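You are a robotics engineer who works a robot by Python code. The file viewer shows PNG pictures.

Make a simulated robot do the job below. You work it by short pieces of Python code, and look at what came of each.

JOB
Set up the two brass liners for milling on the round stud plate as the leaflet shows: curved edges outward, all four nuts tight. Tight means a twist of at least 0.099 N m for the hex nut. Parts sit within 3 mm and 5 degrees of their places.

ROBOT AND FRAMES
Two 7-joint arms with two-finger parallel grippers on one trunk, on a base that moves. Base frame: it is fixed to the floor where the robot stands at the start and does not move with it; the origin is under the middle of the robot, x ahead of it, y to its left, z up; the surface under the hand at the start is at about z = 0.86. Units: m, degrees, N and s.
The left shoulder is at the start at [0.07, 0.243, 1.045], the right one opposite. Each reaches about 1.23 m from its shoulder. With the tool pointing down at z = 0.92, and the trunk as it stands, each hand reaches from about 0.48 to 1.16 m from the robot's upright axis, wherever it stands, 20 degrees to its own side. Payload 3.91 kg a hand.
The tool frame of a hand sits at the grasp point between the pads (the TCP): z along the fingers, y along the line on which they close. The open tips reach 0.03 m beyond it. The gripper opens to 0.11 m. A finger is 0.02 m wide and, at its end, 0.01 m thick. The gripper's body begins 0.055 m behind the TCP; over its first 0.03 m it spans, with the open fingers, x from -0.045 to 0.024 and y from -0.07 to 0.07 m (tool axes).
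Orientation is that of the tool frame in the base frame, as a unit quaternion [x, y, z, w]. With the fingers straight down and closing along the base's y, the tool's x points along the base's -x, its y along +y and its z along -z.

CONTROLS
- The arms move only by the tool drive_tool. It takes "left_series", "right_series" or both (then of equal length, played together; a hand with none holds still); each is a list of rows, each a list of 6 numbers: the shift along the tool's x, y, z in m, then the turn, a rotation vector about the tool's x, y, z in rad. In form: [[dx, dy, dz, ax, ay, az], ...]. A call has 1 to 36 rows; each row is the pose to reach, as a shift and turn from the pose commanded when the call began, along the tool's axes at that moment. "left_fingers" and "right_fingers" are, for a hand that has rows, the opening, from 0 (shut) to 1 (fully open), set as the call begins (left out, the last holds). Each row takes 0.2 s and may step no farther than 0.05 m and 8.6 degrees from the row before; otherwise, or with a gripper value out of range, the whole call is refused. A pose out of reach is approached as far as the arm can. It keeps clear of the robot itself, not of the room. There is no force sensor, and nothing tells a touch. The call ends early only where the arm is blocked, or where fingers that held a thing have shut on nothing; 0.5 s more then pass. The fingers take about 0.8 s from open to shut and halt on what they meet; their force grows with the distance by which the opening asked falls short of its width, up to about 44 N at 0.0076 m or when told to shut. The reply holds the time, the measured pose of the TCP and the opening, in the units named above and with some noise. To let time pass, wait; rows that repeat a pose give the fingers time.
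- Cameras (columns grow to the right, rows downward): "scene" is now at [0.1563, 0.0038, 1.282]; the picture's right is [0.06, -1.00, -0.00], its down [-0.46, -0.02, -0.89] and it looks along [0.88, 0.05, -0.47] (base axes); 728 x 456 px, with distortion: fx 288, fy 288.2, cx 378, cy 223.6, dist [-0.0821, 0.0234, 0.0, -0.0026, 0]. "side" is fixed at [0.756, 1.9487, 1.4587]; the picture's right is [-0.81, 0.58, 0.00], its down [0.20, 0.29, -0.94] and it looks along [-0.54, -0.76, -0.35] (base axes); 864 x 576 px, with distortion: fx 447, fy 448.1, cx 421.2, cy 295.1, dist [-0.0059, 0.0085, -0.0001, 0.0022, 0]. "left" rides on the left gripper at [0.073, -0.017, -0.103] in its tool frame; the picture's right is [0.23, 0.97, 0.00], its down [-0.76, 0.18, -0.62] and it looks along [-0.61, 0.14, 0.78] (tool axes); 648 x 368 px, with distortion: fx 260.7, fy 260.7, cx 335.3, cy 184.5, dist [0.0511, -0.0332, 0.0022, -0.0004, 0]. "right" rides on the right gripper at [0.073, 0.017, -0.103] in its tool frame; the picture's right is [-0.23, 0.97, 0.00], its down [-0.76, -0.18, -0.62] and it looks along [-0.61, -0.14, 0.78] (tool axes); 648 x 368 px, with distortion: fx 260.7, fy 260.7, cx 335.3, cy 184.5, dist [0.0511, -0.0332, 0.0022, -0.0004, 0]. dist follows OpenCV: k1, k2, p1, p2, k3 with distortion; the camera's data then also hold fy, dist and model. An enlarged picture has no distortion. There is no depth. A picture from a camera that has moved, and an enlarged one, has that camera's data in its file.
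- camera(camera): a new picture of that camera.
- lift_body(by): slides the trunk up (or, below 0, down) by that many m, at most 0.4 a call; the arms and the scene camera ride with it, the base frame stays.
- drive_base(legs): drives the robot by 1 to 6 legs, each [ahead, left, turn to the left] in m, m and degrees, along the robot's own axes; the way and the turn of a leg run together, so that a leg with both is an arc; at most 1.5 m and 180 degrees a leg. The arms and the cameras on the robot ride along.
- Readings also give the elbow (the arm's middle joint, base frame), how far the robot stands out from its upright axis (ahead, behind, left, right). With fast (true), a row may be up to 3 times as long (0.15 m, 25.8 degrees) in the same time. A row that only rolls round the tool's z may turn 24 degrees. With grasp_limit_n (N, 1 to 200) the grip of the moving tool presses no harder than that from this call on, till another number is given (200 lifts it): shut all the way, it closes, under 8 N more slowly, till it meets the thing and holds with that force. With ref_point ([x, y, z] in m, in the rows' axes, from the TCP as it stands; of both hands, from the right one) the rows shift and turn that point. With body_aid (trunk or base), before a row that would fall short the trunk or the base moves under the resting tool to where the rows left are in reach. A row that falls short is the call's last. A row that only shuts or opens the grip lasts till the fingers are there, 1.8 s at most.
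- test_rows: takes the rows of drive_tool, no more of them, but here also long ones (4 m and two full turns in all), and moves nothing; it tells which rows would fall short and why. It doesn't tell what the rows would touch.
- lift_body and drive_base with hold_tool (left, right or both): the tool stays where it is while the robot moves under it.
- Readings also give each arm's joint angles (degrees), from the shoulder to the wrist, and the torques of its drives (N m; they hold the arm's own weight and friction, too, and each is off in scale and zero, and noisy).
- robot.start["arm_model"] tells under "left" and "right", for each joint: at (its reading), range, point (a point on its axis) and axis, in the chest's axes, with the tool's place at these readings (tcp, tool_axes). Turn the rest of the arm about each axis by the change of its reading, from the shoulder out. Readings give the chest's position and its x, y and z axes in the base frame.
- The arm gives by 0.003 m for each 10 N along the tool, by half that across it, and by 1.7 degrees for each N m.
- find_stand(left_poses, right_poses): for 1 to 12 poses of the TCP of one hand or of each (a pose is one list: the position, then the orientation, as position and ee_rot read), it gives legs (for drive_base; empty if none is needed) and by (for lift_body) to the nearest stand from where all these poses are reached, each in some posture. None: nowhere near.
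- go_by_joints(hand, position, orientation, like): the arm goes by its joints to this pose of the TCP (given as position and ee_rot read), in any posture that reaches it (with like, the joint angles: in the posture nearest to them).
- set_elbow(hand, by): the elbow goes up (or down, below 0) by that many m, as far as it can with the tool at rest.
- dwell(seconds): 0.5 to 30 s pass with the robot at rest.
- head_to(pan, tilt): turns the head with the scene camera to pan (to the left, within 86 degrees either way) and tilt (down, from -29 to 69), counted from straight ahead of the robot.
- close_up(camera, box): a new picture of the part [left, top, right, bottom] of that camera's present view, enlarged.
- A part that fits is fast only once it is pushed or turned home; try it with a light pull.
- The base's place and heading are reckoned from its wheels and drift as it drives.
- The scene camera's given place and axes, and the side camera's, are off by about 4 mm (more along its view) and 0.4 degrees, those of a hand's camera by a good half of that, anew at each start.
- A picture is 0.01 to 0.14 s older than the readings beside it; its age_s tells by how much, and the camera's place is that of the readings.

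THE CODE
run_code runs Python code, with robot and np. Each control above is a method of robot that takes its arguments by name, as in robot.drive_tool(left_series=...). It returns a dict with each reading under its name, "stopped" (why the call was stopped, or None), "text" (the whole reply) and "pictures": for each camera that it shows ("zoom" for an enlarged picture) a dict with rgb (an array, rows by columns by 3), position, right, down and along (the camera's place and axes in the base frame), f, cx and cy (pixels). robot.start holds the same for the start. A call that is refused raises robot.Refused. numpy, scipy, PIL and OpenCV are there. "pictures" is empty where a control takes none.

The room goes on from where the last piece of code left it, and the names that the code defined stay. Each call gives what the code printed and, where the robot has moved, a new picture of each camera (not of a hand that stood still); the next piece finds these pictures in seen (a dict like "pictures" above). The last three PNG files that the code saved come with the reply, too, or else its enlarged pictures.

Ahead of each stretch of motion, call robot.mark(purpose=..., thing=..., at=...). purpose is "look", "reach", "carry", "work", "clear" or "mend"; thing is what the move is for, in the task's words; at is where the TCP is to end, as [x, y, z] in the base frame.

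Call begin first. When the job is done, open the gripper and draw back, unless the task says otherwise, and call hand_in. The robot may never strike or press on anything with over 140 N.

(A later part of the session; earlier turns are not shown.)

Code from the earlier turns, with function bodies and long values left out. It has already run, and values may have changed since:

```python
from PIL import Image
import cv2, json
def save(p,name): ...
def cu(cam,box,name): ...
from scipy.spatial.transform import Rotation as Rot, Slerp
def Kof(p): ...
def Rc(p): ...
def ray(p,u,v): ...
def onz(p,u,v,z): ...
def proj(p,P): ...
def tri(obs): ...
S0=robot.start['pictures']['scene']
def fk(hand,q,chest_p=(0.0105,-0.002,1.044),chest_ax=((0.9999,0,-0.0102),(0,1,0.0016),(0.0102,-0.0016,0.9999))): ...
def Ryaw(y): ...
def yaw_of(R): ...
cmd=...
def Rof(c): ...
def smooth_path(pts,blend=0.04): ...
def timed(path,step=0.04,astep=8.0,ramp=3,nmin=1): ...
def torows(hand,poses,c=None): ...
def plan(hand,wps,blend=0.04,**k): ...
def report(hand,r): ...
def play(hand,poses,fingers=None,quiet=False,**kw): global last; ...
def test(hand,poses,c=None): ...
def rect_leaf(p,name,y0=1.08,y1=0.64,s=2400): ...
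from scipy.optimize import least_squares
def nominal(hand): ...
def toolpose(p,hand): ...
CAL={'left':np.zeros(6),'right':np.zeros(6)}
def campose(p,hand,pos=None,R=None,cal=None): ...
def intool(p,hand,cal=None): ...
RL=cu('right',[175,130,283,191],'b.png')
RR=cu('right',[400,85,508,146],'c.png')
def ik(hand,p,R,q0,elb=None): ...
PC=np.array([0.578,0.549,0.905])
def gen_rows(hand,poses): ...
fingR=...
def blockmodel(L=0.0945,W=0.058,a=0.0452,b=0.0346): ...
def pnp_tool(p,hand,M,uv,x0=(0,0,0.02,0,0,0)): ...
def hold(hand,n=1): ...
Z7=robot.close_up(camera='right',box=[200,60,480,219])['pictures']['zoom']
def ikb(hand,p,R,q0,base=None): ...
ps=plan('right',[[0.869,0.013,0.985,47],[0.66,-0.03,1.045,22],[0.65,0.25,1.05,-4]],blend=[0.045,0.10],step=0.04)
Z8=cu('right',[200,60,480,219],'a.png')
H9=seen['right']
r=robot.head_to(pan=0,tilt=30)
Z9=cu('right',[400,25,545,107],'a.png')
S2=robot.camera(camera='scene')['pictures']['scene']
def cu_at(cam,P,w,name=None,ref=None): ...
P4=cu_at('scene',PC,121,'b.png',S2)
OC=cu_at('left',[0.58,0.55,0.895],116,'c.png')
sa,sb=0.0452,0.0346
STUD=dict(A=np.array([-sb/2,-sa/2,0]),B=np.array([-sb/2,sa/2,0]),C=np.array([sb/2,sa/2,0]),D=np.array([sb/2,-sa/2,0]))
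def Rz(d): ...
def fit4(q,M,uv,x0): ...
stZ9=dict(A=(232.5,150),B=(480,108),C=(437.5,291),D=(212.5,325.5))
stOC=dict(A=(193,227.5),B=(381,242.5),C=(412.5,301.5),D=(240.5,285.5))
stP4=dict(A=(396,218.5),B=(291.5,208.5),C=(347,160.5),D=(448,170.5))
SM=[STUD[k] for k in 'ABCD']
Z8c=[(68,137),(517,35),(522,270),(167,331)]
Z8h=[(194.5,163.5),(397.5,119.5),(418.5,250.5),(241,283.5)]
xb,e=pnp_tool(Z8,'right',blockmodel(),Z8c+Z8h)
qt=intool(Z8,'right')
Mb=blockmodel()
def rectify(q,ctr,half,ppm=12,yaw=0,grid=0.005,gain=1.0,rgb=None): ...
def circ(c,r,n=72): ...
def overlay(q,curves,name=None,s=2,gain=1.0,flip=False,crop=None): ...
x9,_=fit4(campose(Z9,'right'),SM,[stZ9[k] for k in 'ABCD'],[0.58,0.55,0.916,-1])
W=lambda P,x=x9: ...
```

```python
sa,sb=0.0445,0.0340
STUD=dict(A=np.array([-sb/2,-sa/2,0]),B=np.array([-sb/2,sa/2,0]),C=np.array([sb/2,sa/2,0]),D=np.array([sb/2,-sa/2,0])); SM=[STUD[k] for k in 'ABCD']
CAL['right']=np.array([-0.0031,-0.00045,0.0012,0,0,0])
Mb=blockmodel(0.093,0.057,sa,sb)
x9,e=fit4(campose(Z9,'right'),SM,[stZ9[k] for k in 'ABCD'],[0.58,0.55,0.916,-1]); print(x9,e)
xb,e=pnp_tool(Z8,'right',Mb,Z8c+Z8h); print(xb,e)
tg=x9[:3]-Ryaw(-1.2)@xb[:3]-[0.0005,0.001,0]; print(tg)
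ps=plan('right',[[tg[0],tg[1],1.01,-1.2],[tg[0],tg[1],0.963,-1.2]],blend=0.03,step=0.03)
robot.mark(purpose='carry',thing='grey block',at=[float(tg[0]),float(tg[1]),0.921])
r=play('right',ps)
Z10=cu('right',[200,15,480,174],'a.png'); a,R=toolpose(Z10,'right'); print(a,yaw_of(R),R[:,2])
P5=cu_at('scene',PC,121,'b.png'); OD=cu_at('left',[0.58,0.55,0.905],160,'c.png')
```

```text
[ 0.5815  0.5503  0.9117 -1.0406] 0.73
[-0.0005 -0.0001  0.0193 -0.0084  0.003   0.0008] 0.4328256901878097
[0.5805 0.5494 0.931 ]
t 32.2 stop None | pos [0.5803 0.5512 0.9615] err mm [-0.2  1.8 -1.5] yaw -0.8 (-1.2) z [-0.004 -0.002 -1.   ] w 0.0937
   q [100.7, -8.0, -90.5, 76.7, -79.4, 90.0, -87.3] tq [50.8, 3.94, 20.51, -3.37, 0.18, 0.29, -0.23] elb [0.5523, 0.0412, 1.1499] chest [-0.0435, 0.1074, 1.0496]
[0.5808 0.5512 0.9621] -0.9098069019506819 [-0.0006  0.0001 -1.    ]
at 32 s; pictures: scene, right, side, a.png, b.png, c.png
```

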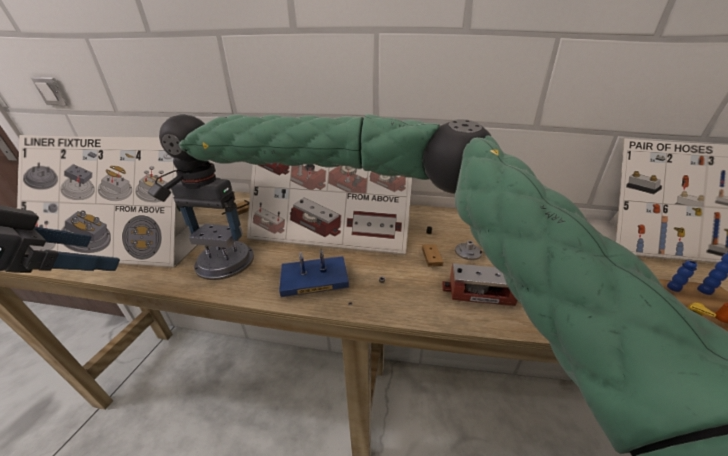

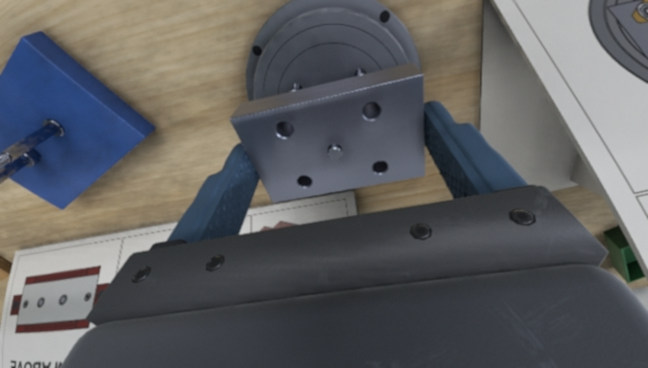

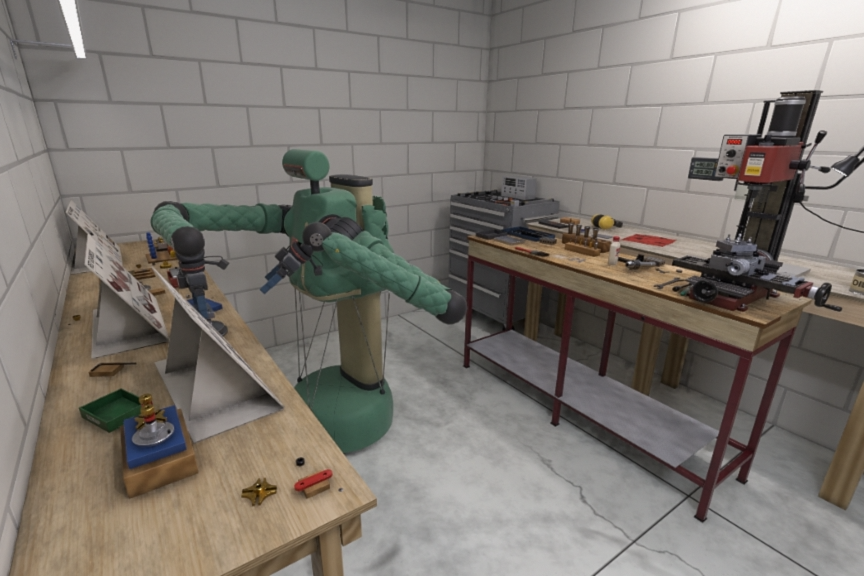

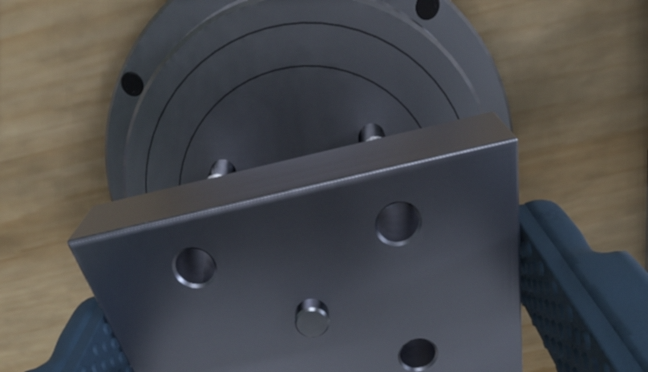

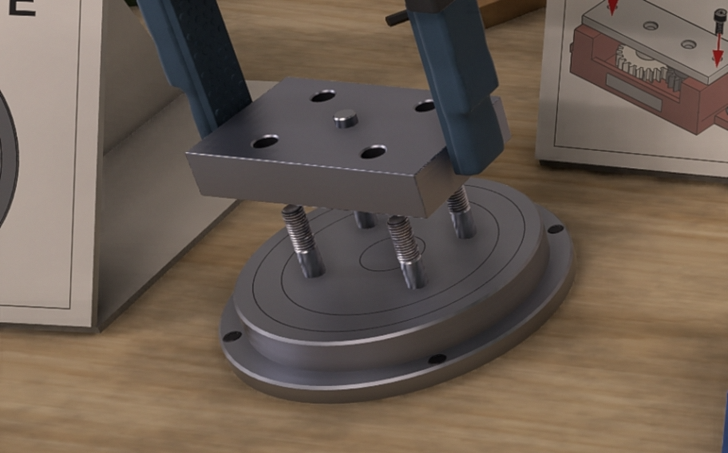

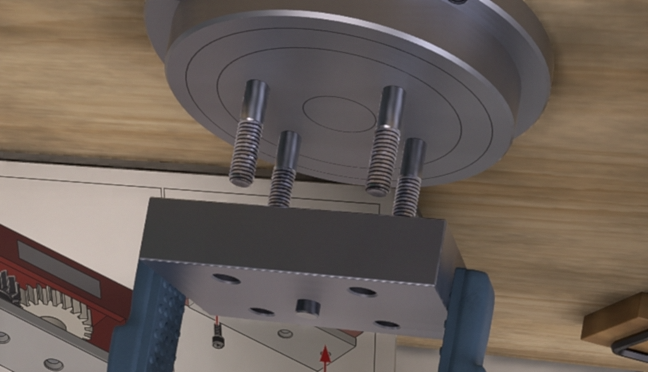

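```python
from scipy.ndimage import map_coordinates, gaussian_filter
O=np.array([0.5815,0.5503,0.9117]); PSI=-1.15
def Wp(P): return np.array(P)@Rz(PSI).T+O
def fproj(q,P):
    c=(np.atleast_2d(P)-q['position'])@Rc(q); return np.c_[c[:,0]/c[:,2]*q['f']+q['cx'],c[:,1]/c[:,2]*q.get('fy',q['f'])+q['cy']]
def moved(q,x,ctr=None):
    """camera turned by x[3:] about ctr and shifted by x[:3]"""
    ctr=O if ctr is None else ctr
    R=Rot.from_rotvec(x[3:6]).as_matrix(); K=R@Rc(q); n=dict(q)
    n.update(position=R@(np.array(q['position'])-ctr)+ctr+x[:3],right=K[:,0],down=K[:,1],along=K[:,2]); return n
def find_edges(q,P,T,kind,rng=6,thr=2.0,img=None):
    uv=fproj(q,P); t=fproj(q,P+T*1e-4)-uv; t/=np.linalg.norm(t,axis=1)[:,None]; n=np.c_[t[:,1],-t[:,0]]
    im=q['rgb'].astype(float) if img is None else img
    if im.ndim==2: im=im[...,None]
    s=np.arange(-rng-3,rng+3.01,0.25)
    pr=0
    for k in (-1.5,0,1.5):
        g=uv[:,None]+n[:,None]*s[None,:,None]+k*t[:,None]
        pr=pr+np.stack([map_coordinates(im[...,c],[g[...,1],g[...,0]],order=1,mode='nearest') for c in range(im.shape[2])],-1)/3
    pr=gaussian_filter(pr,(0,2,0))
    if kind=='dark':
        m=pr.mean(2); sc=np.minimum(m[:,:-24],m[:,24:])-m[:,12:-12]; sc2=(m[:,:-24]+m[:,24:])/2-m[:,12:-12]; sc=np.where(sc>0.5*sc2,sc2,0)
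    elif kind=='edge': sc=np.linalg.norm(pr[:,16:-8]-pr[:,8:-16],axis=2)/np.sqrt(im.shape[2])
    else: sc=(pr[:,16:-8]-pr[:,8:-16]).mean(2)*(1 if kind=='+' else -1)
    j=sc.argmax(1); best=sc.max(1); d=s[12:-12][j]
    hh,ww=im.shape[:2]
    ok=(best>thr)&(j>0)&(j<sc.shape[1]-1)&(uv[:,0]>4)&(uv[:,0]<ww-5)&(uv[:,1]>4)&(uv[:,1]<hh-5)
    return uv+n*d[:,None],n,ok
def circT(n=72):
    t=np.linspace(0,2*np.pi,n,endpoint=False); return np.c_[-np.sin(t),np.cos(t),0*t]
views=[(campose(Z9,'right'),stZ9),(campose(OC,'left'),stOC),(P4,stP4)]
x=np.zeros(18+6); x[18:]=[0.012,0.0393,0.0495,-0.0315,sb,0]
for i,(q,s) in enumerate(views):
    x4,_=fit4(q,SM,[s[k] for k in 'ABCD'],[0.58,0.55,0.916,-1]); x[6*i:6*i+3]=O-x4[:3]
for rng in (8,4,2):
    E=[[find_edges(moved(q,x[6*i:6*i+6]),Wp(circ([0,0,x[21]],x[18+j],120)),circT(120),'dark',rng,4) for j in range(3)] for i,(q,s) in enumerate(views)]
    def f(x):
        out=[]
        for i,(q,s) in enumerate(views):
            m=moved(q,x[6*i:6*i+6])
            for j in range(3):
                uv,n,ok=E[i][j]; out.append(((fproj(m,Wp(circ([0,0,x[21]],x[18+j],120)))-uv)*n).sum(1)[ok])
            out.append((fproj(m,Wp(np.array(SM)*[x[22]/sb,1,1]))-np.array([s[k] for k in 'ABCD'])).ravel())
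        return np.concatenate(out+[x[23:]])
    sol=least_squares(f,x,x_scale=1e-3,loss='soft_l1',f_scale=0.4); x=sol.x
print(x[:18].reshape(3,6),x[18:],np.median(np.abs(sol.fun)),len(sol.fun))
for i,(q,s) in enumerate(views): print((fproj(moved(q,x[6*i:6*i+6]),Wp(np.array(SM)*[x[22]/sb,1,1]))-np.array([s[k] for k in 'ABCD'])).ravel())
XP=x.copy()
```

```text
[[-0.0002 -0.0002  0.0006  0.0007 -0.0035 -0.0046]
 [ 0.001   0.001  -0.0022  0.003   0.0012  0.0105]
 [-0.0048 -0.0011 -0.0036 -0.0062  0.0022  0.0009]] [ 0.012   0.04    0.05   -0.0316  0.0342  0.    ] 0.008829687725239156 890
[-1.2484 -0.5464 -1.6079  0.4053  0.3002  0.4419  0.1689  0.096 ]
[-0.2618  0.8224 -0.0382 -0.1376 -1.0435 -1.0256 -1.0664  0.5087]
[-0.428   0.6698 -0.8246  0.0961 -0.6666  0.5201 -0.9658  0.245 ]
at 32 s; pictures: none, as the robot has not moved
```

```python
sb=0.0342
STUD=dict(A=np.array([-sb/2,-sa/2,0]),B=np.array([-sb/2,sa/2,0]),C=np.array([sb/2,sa/2,0]),D=np.array([sb/2,-sa/2,0])); SM=[STUD[k] for k in 'ABCD']
SW={k:Wp(v) for k,v in STUD.items()}
Mb=blockmodel(0.093,0.057,sa,sb)
X0={'right':XP[0:6].copy(),'left':XP[6:12].copy(),'scene':XP[12:18].copy()}
ZP=-0.0316
def hits_box(q,P,lo,hi):
    o=(np.array(q['position'])-O)@Rz(PSI); L=(P-O)@Rz(PSI); d=L-o
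    t1=(np.array(lo)-o)/d; t2=(np.array(hi)-o)/d
    a=np.minimum(t1,t2).max(1); b=np.maximum(t1,t2).min(1); return (a<b)&(a<0.9995)
def register(p,cam,boxes=(),extra=(),x0=None,search=0.004,rotsig=0.002,verbose=True,pts=()):
    q=campose(p,cam) if cam in CAL else p
    xp=X0[cam].copy(); x=xp.copy() if x0 is None else np.array(x0,float)
    F=[(Wp(circ([0,0,ZP],r,n)),circT(n),'dark',3) for r,n in ((0.012,40),(0.04,160),(0.05,200))]+list(extra)
    F2=[]
    for P,T,k,th in F:
        v=np.ones(len(P),bool)
        for lo,hi in boxes: v&=~hits_box(moved(q,x),P,lo,hi)
        if v.sum(): F2.append((P[v],T[v],k,th))
    if search:
        g=q['rgb'].mean(2); rid=np.clip(cv2.morphologyEx(gaussian_filter(g,0.6),cv2.MORPH_BLACKHAT,np.ones((5,5))),0,12); rid=gaussian_filter(rid,1.2)
        uv=fproj(moved(q,x),np.concatenate([P for P,T,k,th in F2 if k=='dark']))
        sc=q['f']/((O-q['position'])@q['along']); m=int(search*sc)+2
        ds=np.array([(a,b) for a in range(-m,m+1) for b in range(-m,m+1)])
        s=map_coordinates(rid,[uv[None,:,1]+ds[:,1:2],uv[None,:,0]+ds[:,0:1]],order=1).sum(1); d=ds[s.argmax()]
        x[:3]-=(d[0]*np.array(q['right'])+d[1]*np.array(q['down']))/sc
    for rng in (6,3,2):
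        E=[find_edges(moved(q,x),P,T,k,rng,th) for P,T,k,th in F2]
        def f(x):
            m=moved(q,x)
            return np.concatenate([((fproj(m,P)-uv)*n).sum(1)[ok] for (P,T,k,th),(uv,n,ok) in zip(F2,E)]+[(fproj(m,P)[0]-uv)*2 for P,uv in pts]+[(x[:3]-xp[:3])/0.002*0.3]+[(x[3:]-xp[3:])/rotsig*0.15]*16)
        sol=least_squares(f,x,x_scale=1e-3,loss='soft_l1',f_scale=0.4); x=sol.x
    if verbose: print(cam,'reg',np.round((x-xp)*1e3,2),'n',sum(e[2].sum() for e in E),'/',sum(len(e[2]) for e in E),'res %.2f'%np.mean(np.abs(sol.fun[:-51])))
    m=moved(q,x); m['regx']=x; m['regpts']=np.concatenate([P[e[2]] for (P,T,k,th),e in zip(F2,E)]); return m
bx=[([-0.030,-0.06,0.009],[0.030,0.06,0.2])]
qR=register(Z10,'right',bx); qL=register(OD,'left',bx); qS=register(P5,'scene',bx)
def transfer(pa,pb,uv): return (np.array(uv,float)-[pa['cx'],pa['cy']])/pa['f']*pb['f']+[pb['cx'],pb['cy']]
print(transfer(Z8,Z10,Z8h))
hL=[(226.5,278.5),(362.5,291.5),(387,323.5),(261,311.5)]; hS=[(373,152),(265,142),(323,96),(427,106)]
obs=[(qR,range(8),transfer(Z8,Z10,Z8c+Z8h)),(qL,[0,1,4,5,6,7],[(139,259),(435.5,286)]+hL),(qS,[0,1,2,4,5,6],[(415,175.5),(186,152.5),(287,78.5)]+hS[:3])]
MbW=Mb*[-1,1,1]
def f(x):
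    P=Rot.from_rotvec(x[3:]).apply(MbW@Rz(PSI).T)+O+x[:3]
    return np.concatenate([(fproj(q,P[list(i)])-np.array(uv)).ravel() for q,i,uv in obs])
s=least_squares(f,[0,0,0.03,0,0,0],x_scale=1e-3); print('block top centre rel. studs mm',s.x[:3]*1e3,'rot deg',np.degrees(s.x[3:]),np.round(s.fun,1))
for o in list(obs):
    sv=obs; obs=[o]; s1=least_squares(lambda y:f(np.r_[y[:3],0,0,y[3]]),[0,0,0.03,0],x_scale=1e-3); obs=sv; print(s1.x[:3]*1e3,np.degrees(s1.x[3]))
overlay(qR,[qR['regpts']]+[(Wp(circ(s_+[0,0,ZP],0.0038,24)),1) for s_ in SM],'a.png',gain=1.5);
```

```text
right reg [ 0.14  0.47 -0.4   0.15 -0.02 -0.  ] n 132 / 132 res 0.02
left reg [-1.59 -0.94  1.62 -0.91  0.31  0.  ] n 369 / 400 res 0.08
scene reg [ 0.07 -0.65  0.16  0.12  0.42  0.  ] n 292 / 313 res 0.04
[[194.5 267.5]
 [397.5 223.5]
 [418.5 354.5]
 [241.  387.5]]
block top centre rel. studs mm [-0.1827  0.9627 30.8195] rot deg [-0.0102  0.0745 -0.1263] [ 0.   1.7 -1.5  0.7 -1.2 -0.9  0.5  0.9  0.3 -0.6  0.2 -0.7 -1.  -0.   0.3 -0.2  0.7 -1.  -0.   0.5 -0.3 -0.9  0.6 -0.3 -0.7  0.6  0.2 -0.7 -2.1
 -0.8 -0.5 -0.4 -0.4 -1.7 -1.1  0.3 -0.4 -0.2 -0.   0.2]
[-0.3774  1.0762 31.1528] -0.25278745359195715
[-1.0634  1.3428 31.1994] 0.2841085244591673
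[-0.7246  0.196  31.0868] 0.1711144757337407
at 32 s; pictures: a.png
```

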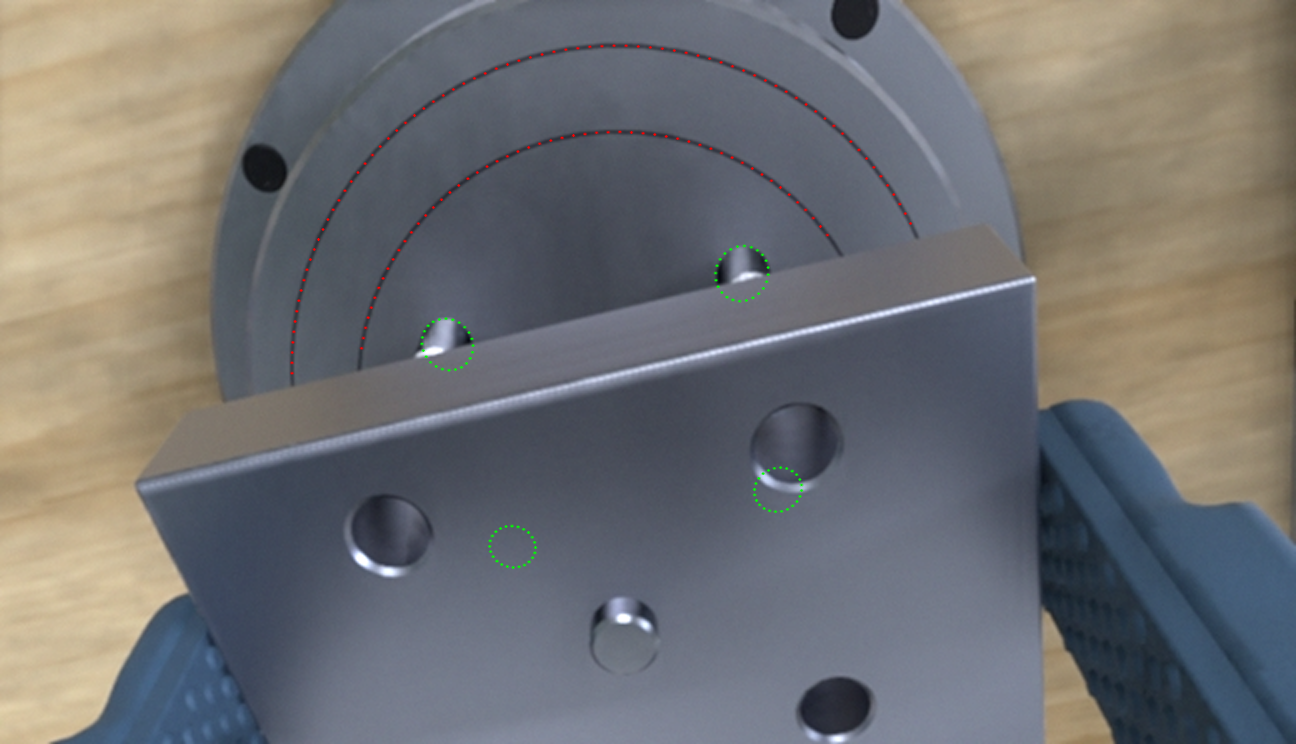

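```python
def to_cam(q,X): return (np.array(X)-q['position'])@Rc(q)
def from_cam(q,Xc): return np.array(Xc)@Rc(q).T+q['position']
heldC=to_cam(qR,O+s.x[:3])
def rel(dx=0,dy=0,dz=0,dyaw=0,hand='right'):
    c=cmd[hand]; return list(c['p']+[dx,dy,dz])+[c['yaw']+dyaw]
r=play('right',plan('right',[rel(0.0002,-0.001,-0.0098)],step=0.006,ramp=2))
Z11=cu('right',[200,15,480,174],'a.png'); a,R=toolpose(Z11,'right'); print(a,yaw_of(R),R[:,2])
bx=[([-0.030,-0.06,0.0],[0.030,0.06,0.2])]
qR=register(Z11,'right',bx); print((from_cam(qR,heldC)-O)*1e3)
OD=cu_at('left',[0.58,0.55,0.905],160); qL=register(OD,'left',bx)
P=MbW@Rz(PSI).T+from_cam(qR,heldC)
overlay(qL,[(circ(p,0.0047,20),0) for p in P[4:]]+[(P[:4],1),(P[:2]-[0,0,0.019],1)],'b.png',flip=True,gain=1.3);
```

```text
t 33.6 stop None | pos [0.5787 0.5508 0.9526] err mm [-2.   2.4 -0.6] yaw -0.8 (-1.2) z [-0.004 -0.002 -1.   ] w 0.0937
   q [100.2, -7.9, -90.9, 77.1, -79.8, 89.6, -87.1] tq [50.38, 3.62, 20.14, -3.47, 0.01, 0.29, -0.25] elb [0.5516, 0.0428, 1.1441] chest [-0.0435, 0.1073, 1.0495]
[0.5802 0.5499 0.9529] -0.9298911812419451 [-0.0002 -0.0006 -1.    ]
right reg [ 0.28  1.01 -0.47  0.09 -0.01 -0.  ] n 126 / 126 res 0.01
[-0.566   0.198  21.5937]
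left reg [-1.66 -0.69  1.45 -0.94  0.11  0.  ] n 343 / 373 res 0.05
at 34 s; pictures: scene, right, side, a.png, b.png
```

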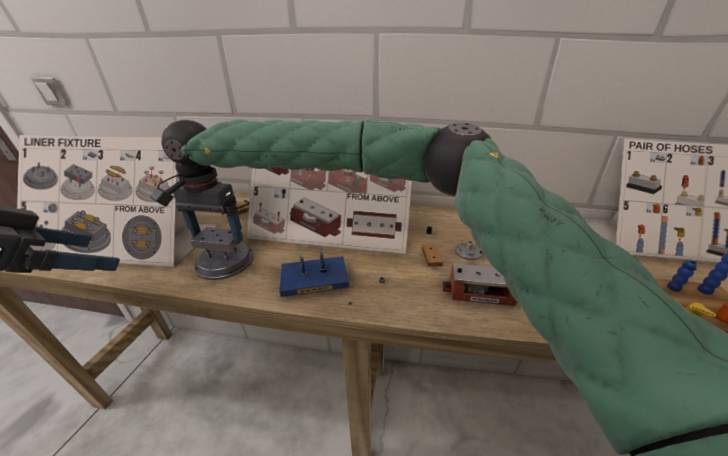

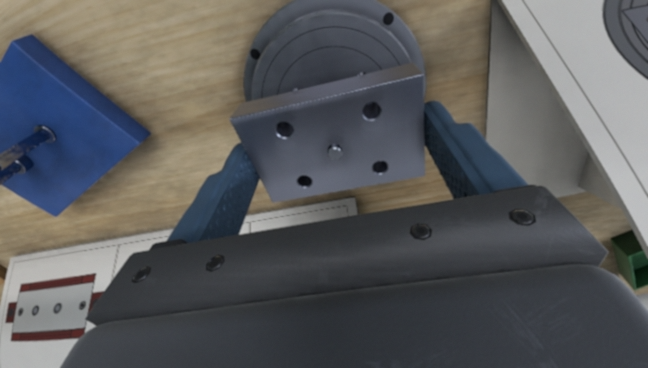

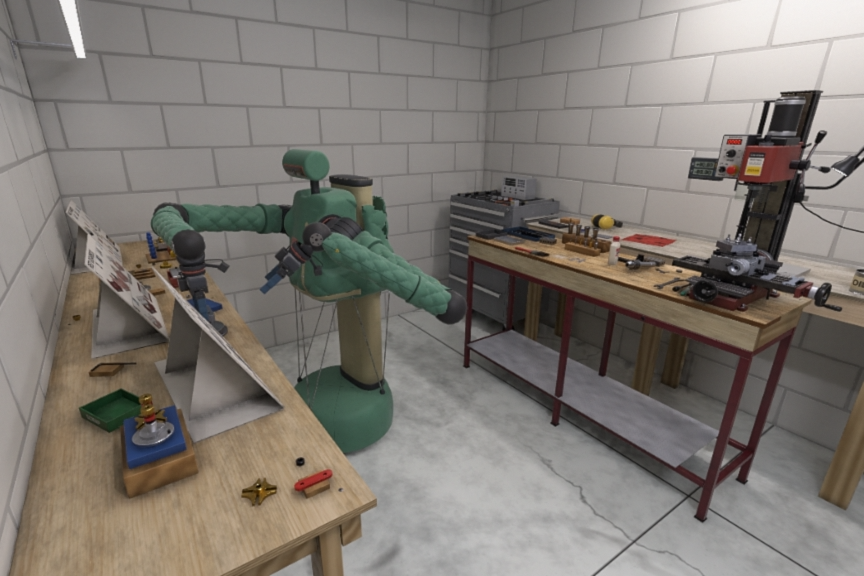

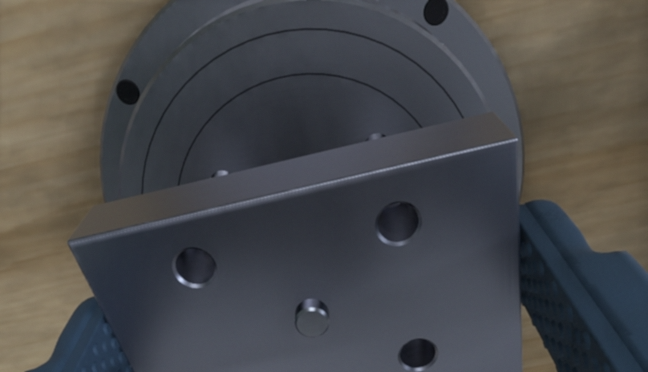

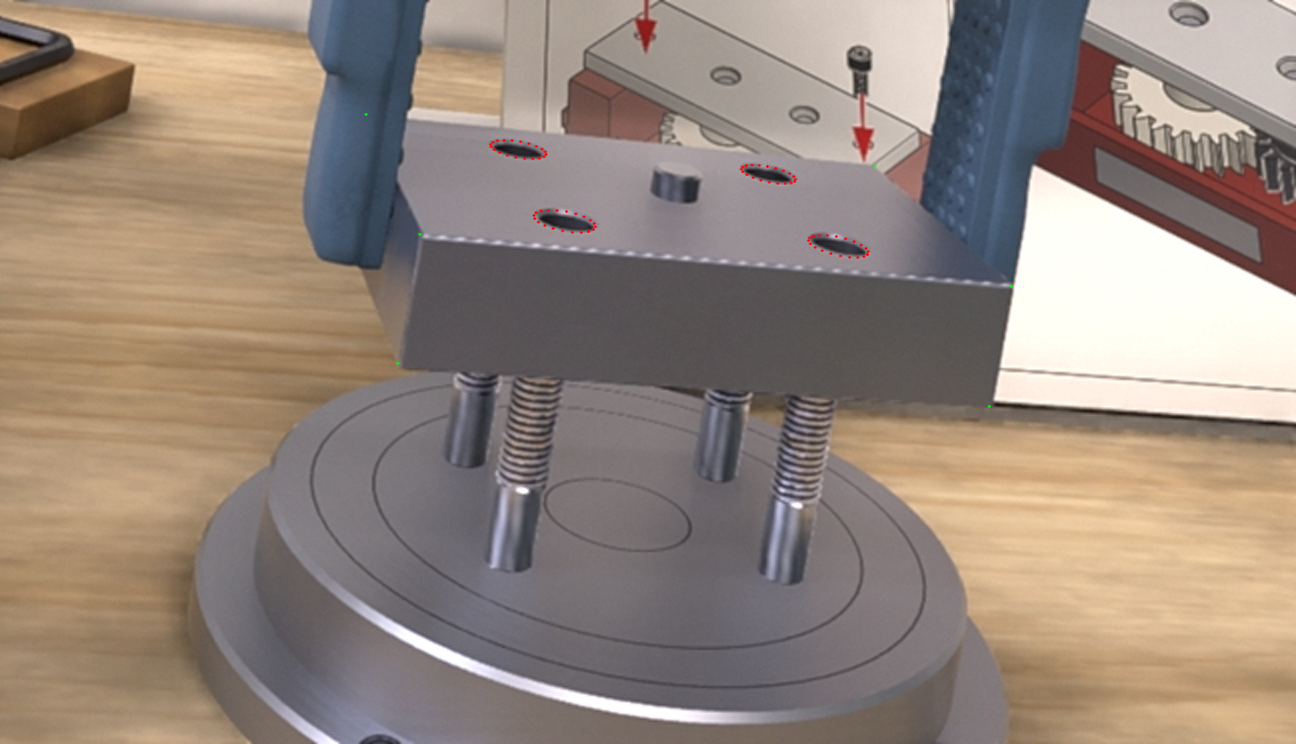

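```python
r=play('right',np.array([rel(0.0007,-0.0002,-0.001),rel(0.0007,-0.0002,-0.0025),rel(0.0007,-0.0002,-0.005),rel(0.0007,-0.0002,-0.008)]))
Z12=cu('right',[200,15,480,174],'a.png')
qR=register(Z12,'right',[([-0.030,-0.06,-0.008],[0.030,0.06,0.2])]); d=from_cam(qR,heldC)-O; print(d*1e3)
sl=cv2.phaseCorrelate(Z11['rgb'][200:368,150:480].mean(2),Z12['rgb'][200:368,150:480].mean(2))[0]; print('slip',sl)
if d[2]<0.0145 and np.hypot(*sl)<4:
    dz=-(d[2]-(ZP+0.0192))
    r=play('right',plan('right',[rel(0,0,dz)],step=0.007,ramp=2))
    Z12=cu('right',[200,15,480,174],'a.png')
    qR=register(Z12,'right',[([-0.030,-0.06,-0.032],[0.030,0.06,0.2])]); d=from_cam(qR,heldC)-O; print(d*1e3)
OD=cu_at('left',[0.58,0.55,0.895],140); qL=register(OD,'left',[([-0.030,-0.06,-0.032],[0.030,0.06,0.2])])
P=MbW@Rz(PSI).T+O+[0,0,ZP+0.0192]
overlay(qL,[(P[:4],1),(P[:2]-[0,0,0.0192],1)],'b.png',flip=True,gain=1.3);
```

```text
t 34.7 stop None | pos [0.58   0.5491 0.9441] err mm [-1.4  0.9 -1.1] yaw -0.8 (-1.2) z [-0.004 -0.002 -1.   ] w 0.0937
   q [99.8, -7.8, -91.3, 77.2, -80.2, 89.2, -87.2] tq [50.25, 3.64, 20.64, -3.08, 0.0, 0.14, -0.29] elb [0.5527, 0.0438, 1.1406] chest [-0.0434, 0.1073, 1.0495]
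right reg [-0.97  1.68 -0.13  0.03 -0.    0.  ] n 118 / 118 res 0.02
[ 0.4264 -0.0653 13.7352]
slip (-0.018620143889194196, 0.018856811560624465)
t 36.0 stop None | pos [0.5813 0.5497 0.9186] err mm [-0.1  1.5 -0.5] yaw -0.8 (-1.2) z [-0.002 -0.002 -1.   ] w 0.0937
   q [98.4, -7.8, -92.5, 77.6, -81.3, 87.9, -86.8] tq [49.25, 3.79, 20.22, -3.18, 0.11, 0.3, -0.28] elb [0.5583, 0.0422, 1.126] chest [-0.0435, 0.1073, 1.0496]
right reg [ 0.06  1.59  0.67  0.17 -0.07  0.  ] n 96 / 96 res 0.05
[ -0.2099   0.2408 -11.1867]
left reg [-1.6  -0.69  1.4  -0.16  0.11  0.  ] n 96 / 96 res 0.01
at 36 s; pictures: scene, right, side, a.png, b.png
```

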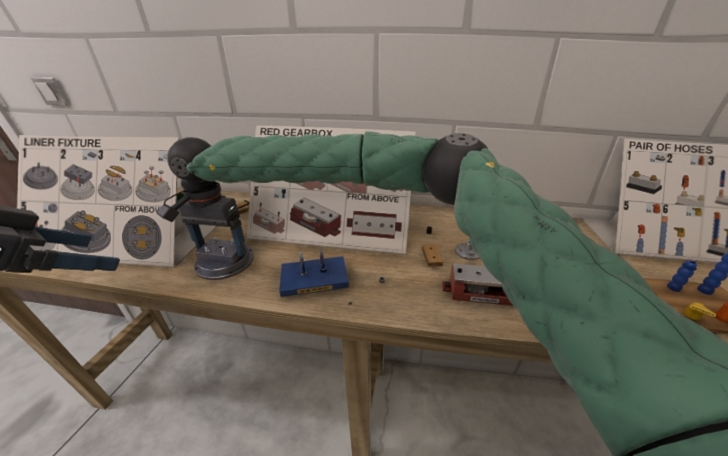

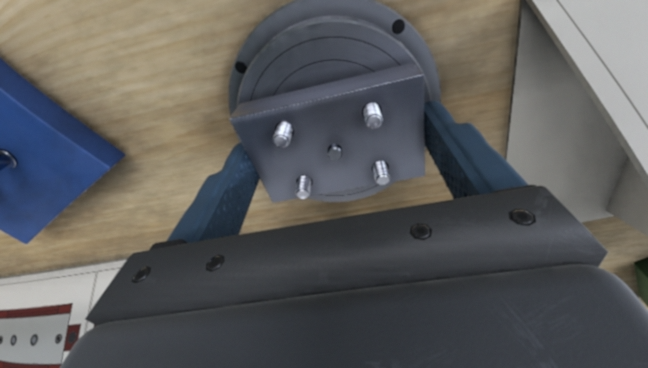

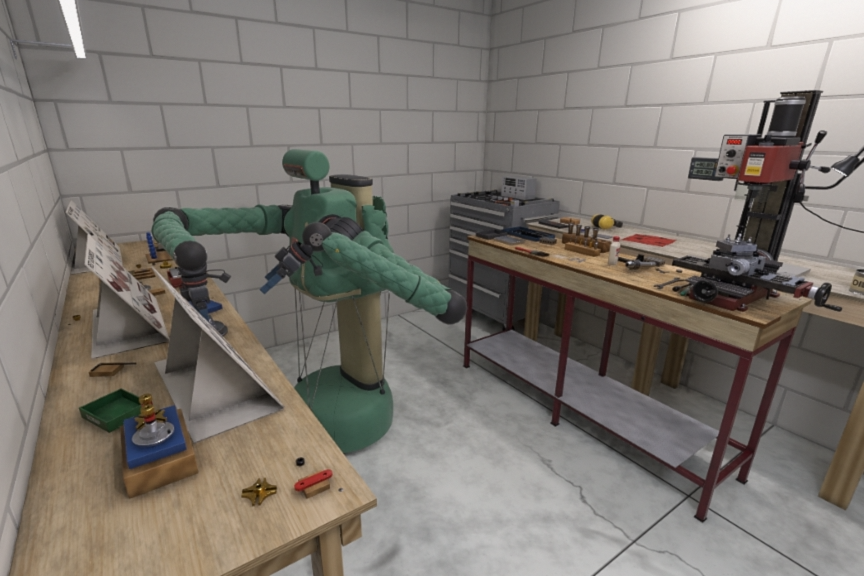

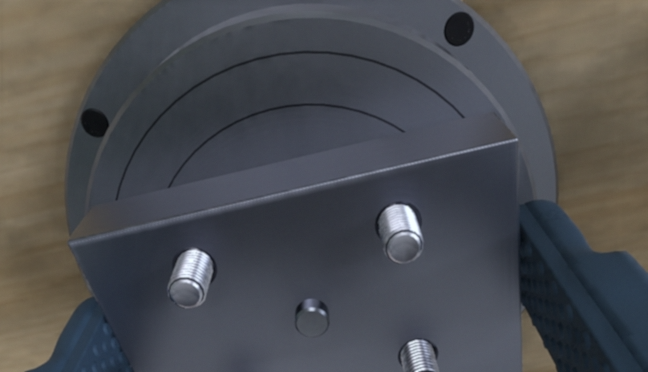

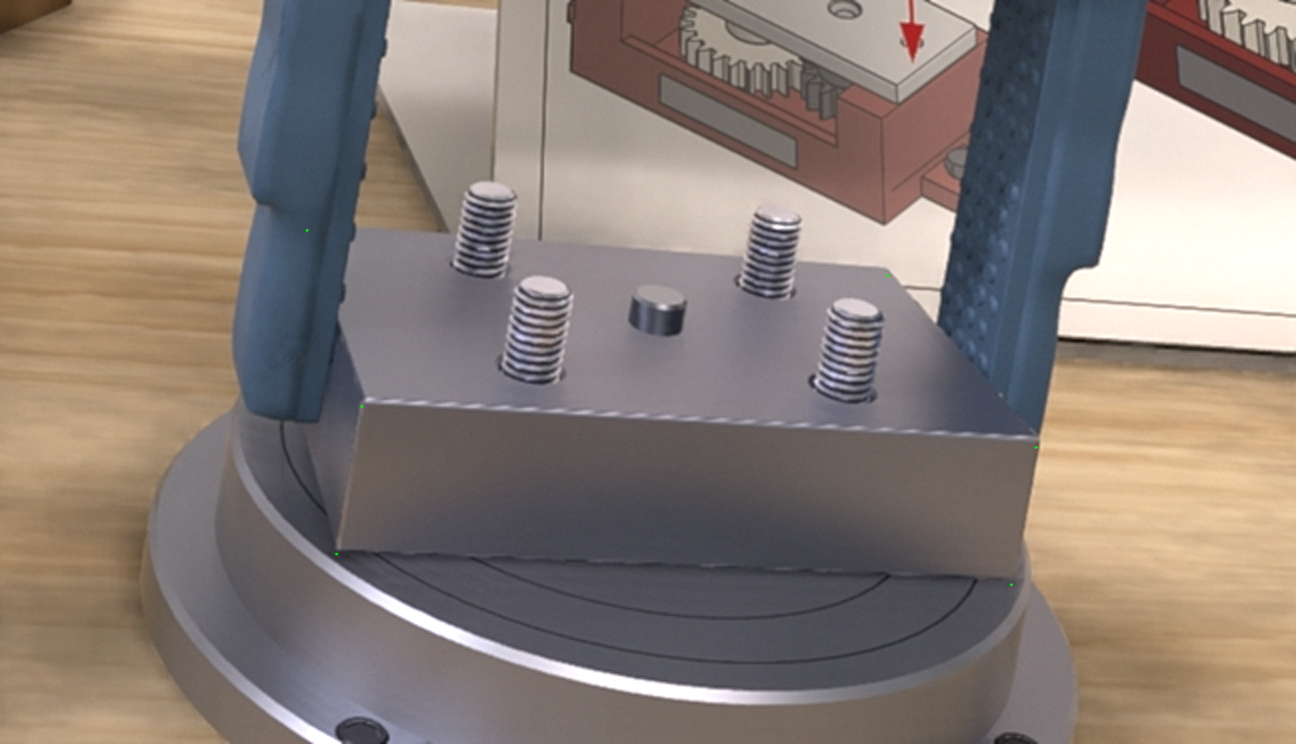

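```python
robot.mark(purpose='clear',thing='grey block',at=list(map(float,cmd['right']['p'])))
r=play('right',np.array([rel(0,0,-0.0008)]),fingers=1.0)
BX=[([-0.030,-0.06,-0.032],[0.030,0.06,0.0])]
Z13=cu('right',[195,45,485,210]); qR=register(Z13,'right',BX)
OD=cu_at('left',[0.58,0.55,0.893],130); qL=register(OD,'left',BX)
P6=cu_at('scene',PC,121); qS=register(P6,'scene',BX)
fc=[transfer(p,Z13,uv) for p,X,uv in fingR]
def tool_from(q,hand='right'):
    t=intool(q,hand); R=Rc(q)@Rc(t).T; return q['position']-R@t['position'],R
tp,tR=tool_from(qR); print(tp,yaw_of(tR),tR[:,2],cmd['right'])
tips=np.array([tp+tR@onz(intool(p,'right'),*uv,0.03) for p,X,uv in fingR]); print((tips-O)*1e3)
P=MbW@Rz(PSI).T+O+[0,0,ZP+0.0192]
cv=[(P[:4],1),(tips,0)]+[(circ(SW[k],0.0031,16),2) for k in 'ABCD']
overlay(qL,cv,'a.png',flip=True,gain=1.5); overlay(qR,cv,'b.png',gain=1.7); overlay(qS,cv,'c.png',gain=1.5,s=3,crop=[170,120,600,400]);
```

```text
t 36.6 stop None | pos [0.5802 0.5504 0.9169] err mm [-1.2  2.2 -1.4] yaw -0.8 (-1.2) z [-0.004 -0.004 -1.   ] w 0.11
   q [98.3, -7.9, -92.5, 77.6, -81.4, 87.9, -86.9] tq [48.41, 2.85, 18.97, -2.6, 0.05, 0.2, -0.33] elb [0.5589, 0.0395, 1.1236] chest [-0.0437, 0.1072, 1.0496]
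Traceback (most recent call last):
  File "code36", line 5, in <module>
    Z13=cu('right',[195,45,485,210]); qR=register(Z13,'right',BX)
TypeError: cu() missing 1 required positional argument: 'name'
at 37 s; pictures: scene, right, side
```

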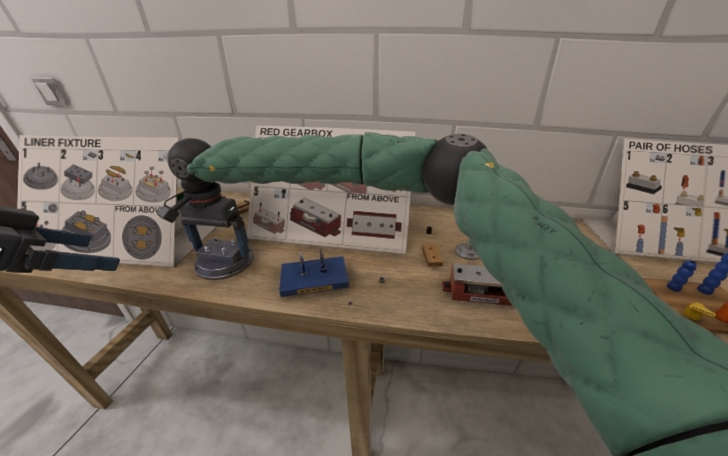

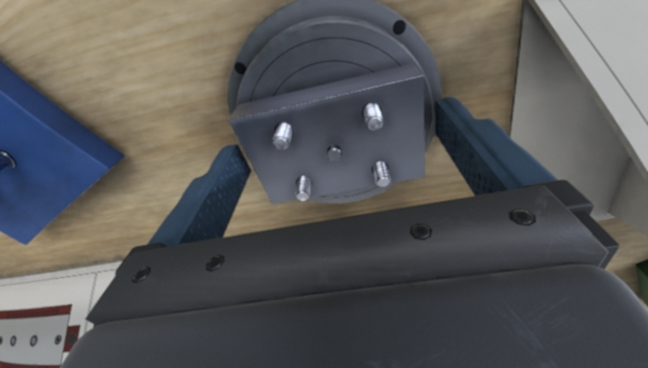

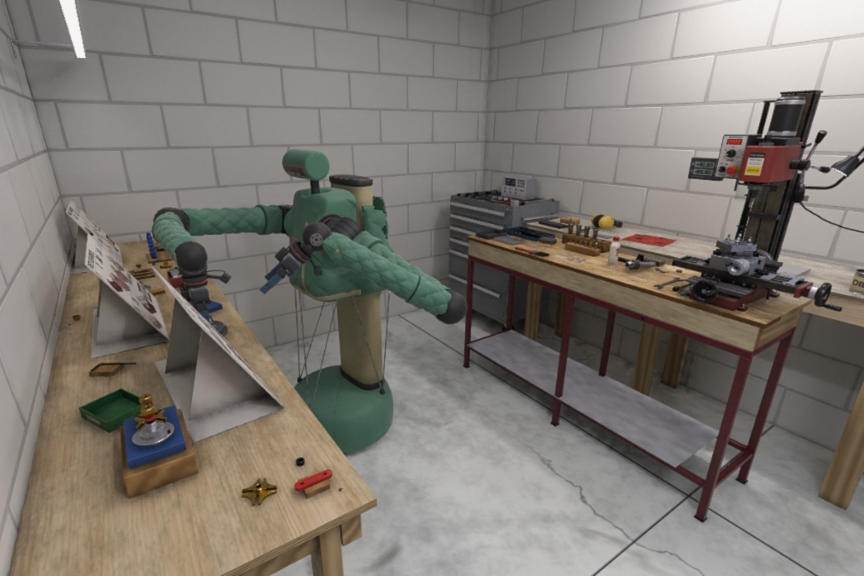

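```python
def cu(cam,box,name=None):
    p=robot.close_up(camera=cam,box=box)['pictures']['zoom']; p['box']=box
    if name: save(p,name)
    return p
Z13=cu('right',[195,45,485,210]); qR=register(Z13,'right',BX)
OD=cu_at('left',[0.58,0.55,0.893],130); qL=register(OD,'left',BX)
P6=cu_at('scene',PC,121); qS=register(P6,'scene',BX)
def tool_from(q,hand='right'):
    t=intool(q,hand); R=Rc(q)@Rc(t).T; return q['position']-R@t['position'],R
tp,tR=tool_from(qR); print(tp,yaw_of(tR),tR[:,2],cmd['right'])
tips=np.array([tp+tR@onz(intool(p,'right'),*uv,0.03) for p,X,uv in fingR]); print((tips-O)*1e3)
P=MbW@Rz(PSI).T+O+[0,0,ZP+0.0192]
cv=[(P[:4],1),(tips,0)]+[(circ(SW[k],0.0031,16),2) for k in 'ABCD']
overlay(qL,cv,'a.png',flip=True,gain=1.5); overlay(qR,cv,'b.png',gain=1.7); overlay(qS,cv,'c.png',gain=1.5,s=3,crop=[170,120,600,400]);
```

```text
right reg [ 1.26  1.12  0.16  0.1  -0.03 -0.  ] n 71 / 96 res 0.03
left reg [-1.65 -0.64  1.47 -0.24  0.11  0.  ] n 96 / 96 res 0.01
scene reg [-0.1  -0.48  0.21  0.06  0.02  0.  ] n 96 / 96 res 0.02
[0.5804 0.5506 0.9186] -1.1254282342355468 [ 0.0021 -0.0012 -1.    ] {'p': array([0.5814, 0.5482, 0.9183]), 'yaw': -1.2, 'T': array([[1., 0., 0.],
       [0., 1., 0.],
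       [0., 0., 1.]])}
[[-11.6036 -54.473  -23.0344]
 [  7.5431 -54.9135 -22.9931]
 [ -9.8046  55.587  -23.1591]
 [  9.5846  55.1992 -23.1173]]
at 37 s; pictures: a.png, b.png, c.png
```

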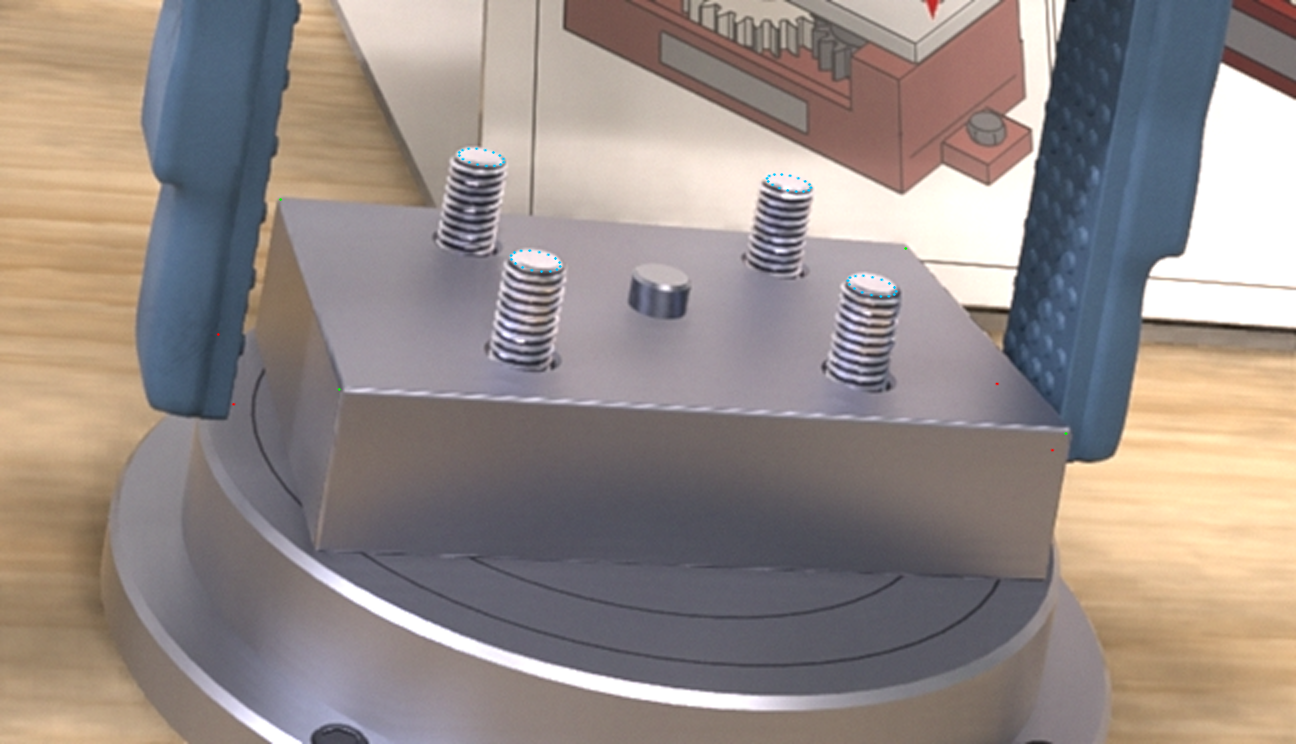

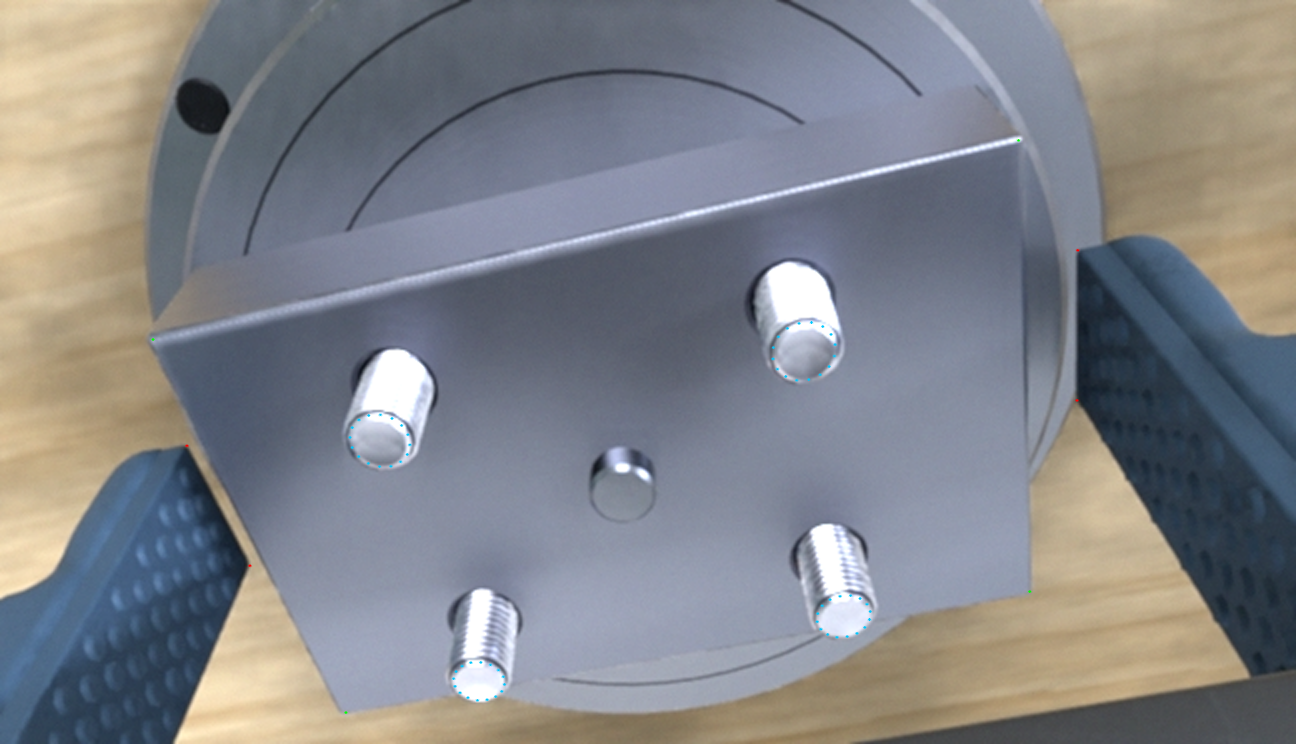

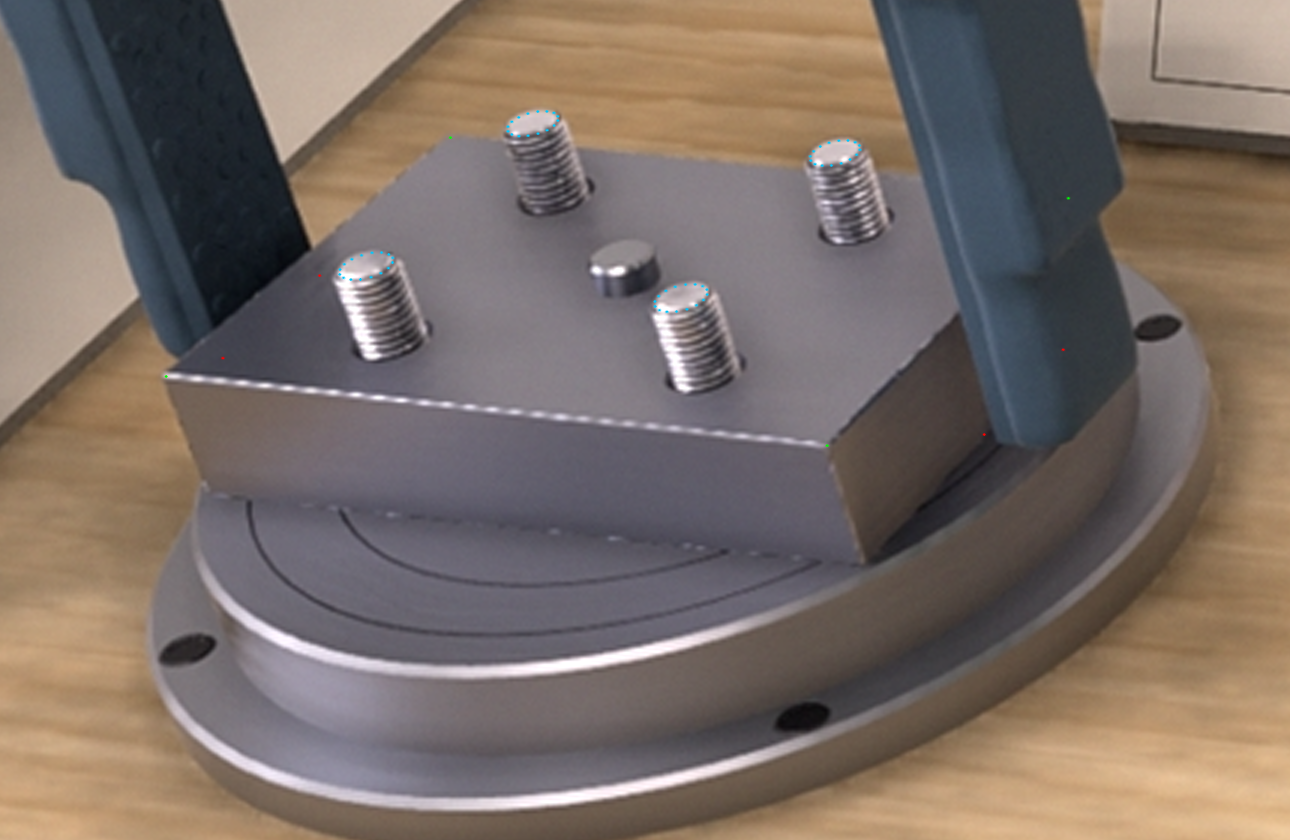

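```python
def unflip(q,u,v,s=2): hh,ww=q['rgb'].shape[:2]; return ((ww*s-1-u+.5)/s-.5,(hh*s-1-v+.5)/s-.5)
Xp,e=tri([(qR,*transfer(RR,Z13,(215,94))),(qL,*unflip(qL,227,419))]); print(tR.T@(Xp-tp),e)
Xm,e=tri([(qR,*transfer(RL,Z13,(371,86))),(qS,170+1000.5/3-.5,120+443.5/3-.5)]); print(tR.T@(Xm-tp),e)
rv=Ryaw(0).T@X0['right'][3:]; print(rv)
def f(y):
    out=[(proj(intool(p,'right',y[:6]),[np.sign(X[0])*y[6],np.sign(X[1])*y[7],0.03])[0]-uv) for p,X,uv in fingR]
    t=intool(Z13,'right',y[:6])
    d=np.linalg.norm(t['position']-[y[6],y[7],0.03])-np.linalg.norm(qR['position']-Xp)
    return np.concatenate(out+[(y[3:6]-rv)/0.002,[d/1e-4]])
s=least_squares(f,np.r_[CAL['right'],0.0098,0.056],x_scale=1e-3); print(s.x,np.round(s.fun,1))
CAL['right']=s.x[:6].copy(); X0['right']=np.array([0,0.001,0.0005,0,0,0])
# liners from the first head picture
def s0(u,v): return 440+u/6.067,230+v/6.04
for n,a_,b_ in [('l1',(233,205),(346,214)),('l2',(264,133),(327,102))]:
    A_=onz(S0,*s0(*a_),0.877); B_=onz(S0,*s0(*b_),0.877); d=A_-B_; print(n,(A_+B_)/2,np.linalg.norm(d),np.degrees(np.arctan2(d[1],d[0])))
for uv in [(293,279),(379,289),(430,288),(404,210)]: print('washer',onz(S0,*s0(*uv),0.872))
```

```text
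[0.0089 0.0556 0.0323] [array([-0.9, -0.3]), array([0.7, 0.5])]
[ 0.0085 -0.0561  0.0321] [array([-0. ,  0.1]), array([-0. ,  0.1])]
[-0.0007 -0.0035  0.0046]
[-0.0015  0.     -0.0008  0.0002 -0.0032  0.0027  0.0098  0.056 ] [-0.9 -0.2  1.   0.5 -0.3  0.5  0.2 -0.8  0.5  0.1 -0.9  0. ]
l1 [ 0.7274 -0.2282  0.877 ] 0.04420455277325657 84.23819256484941
l2 [ 0.7959 -0.2501  0.877 ] 0.043476993607485595 126.94843896031571
washer [ 0.6891 -0.22    0.872 ]
washer [ 0.6841 -0.2513  0.872 ]
washer [ 0.6853 -0.2712  0.872 ]
washer [ 0.7358 -0.2781  0.872 ]
at 37 s; pictures: none, as the robot has not moved
```

```python
robot.mark(purpose='reach',thing='brass liner',at=[0.724,-0.228,0.90])
ps=plan('right',[rel(0,0,0.078),[0.61,0.10,1.0,-3],[0.715,-0.21,0.985,-6],[0.724,-0.228,0.94,-6]],blend=[0.04,0.12,0.04],step=0.046)
test('right',ps)
r=play('right',ps)
Z14=cu('right',[215,45,455,181],'a.png'); a,R=toolpose(Z14,'right'); print(a,yaw_of(R),R[:,2])
P7=cu_at('scene',[0.75,-0.25,0.87],110,'b.png')
D3=cu_at('side',[0.75,-0.25,0.87],80,'c.png')
```

```text
every row is in reach
t 42.0 stop None | pos [ 0.7247 -0.227   0.9397] err mm [ 0.7  1.  -0.3] yaw -6.0 (-6.0) z [-0.0003 -0.006  -1.    ] w 0.11
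   q [99.5, 65.4, -92.6, 106.6, -84.8, 94.6, -125.7] tq [35.23, -6.49, 19.51, -1.56, 0.02, 0.2, -0.29] elb [0.3631, -0.5763, 1.0901] chest [-0.0455, 0.1003, 1.0491]
[ 0.725  -0.2259  0.9399] -5.860901960751211 [ 0.0008 -0.0046 -1.    ]
at 42 s; pictures: scene, right, side, a.png, b.png, c.png
```

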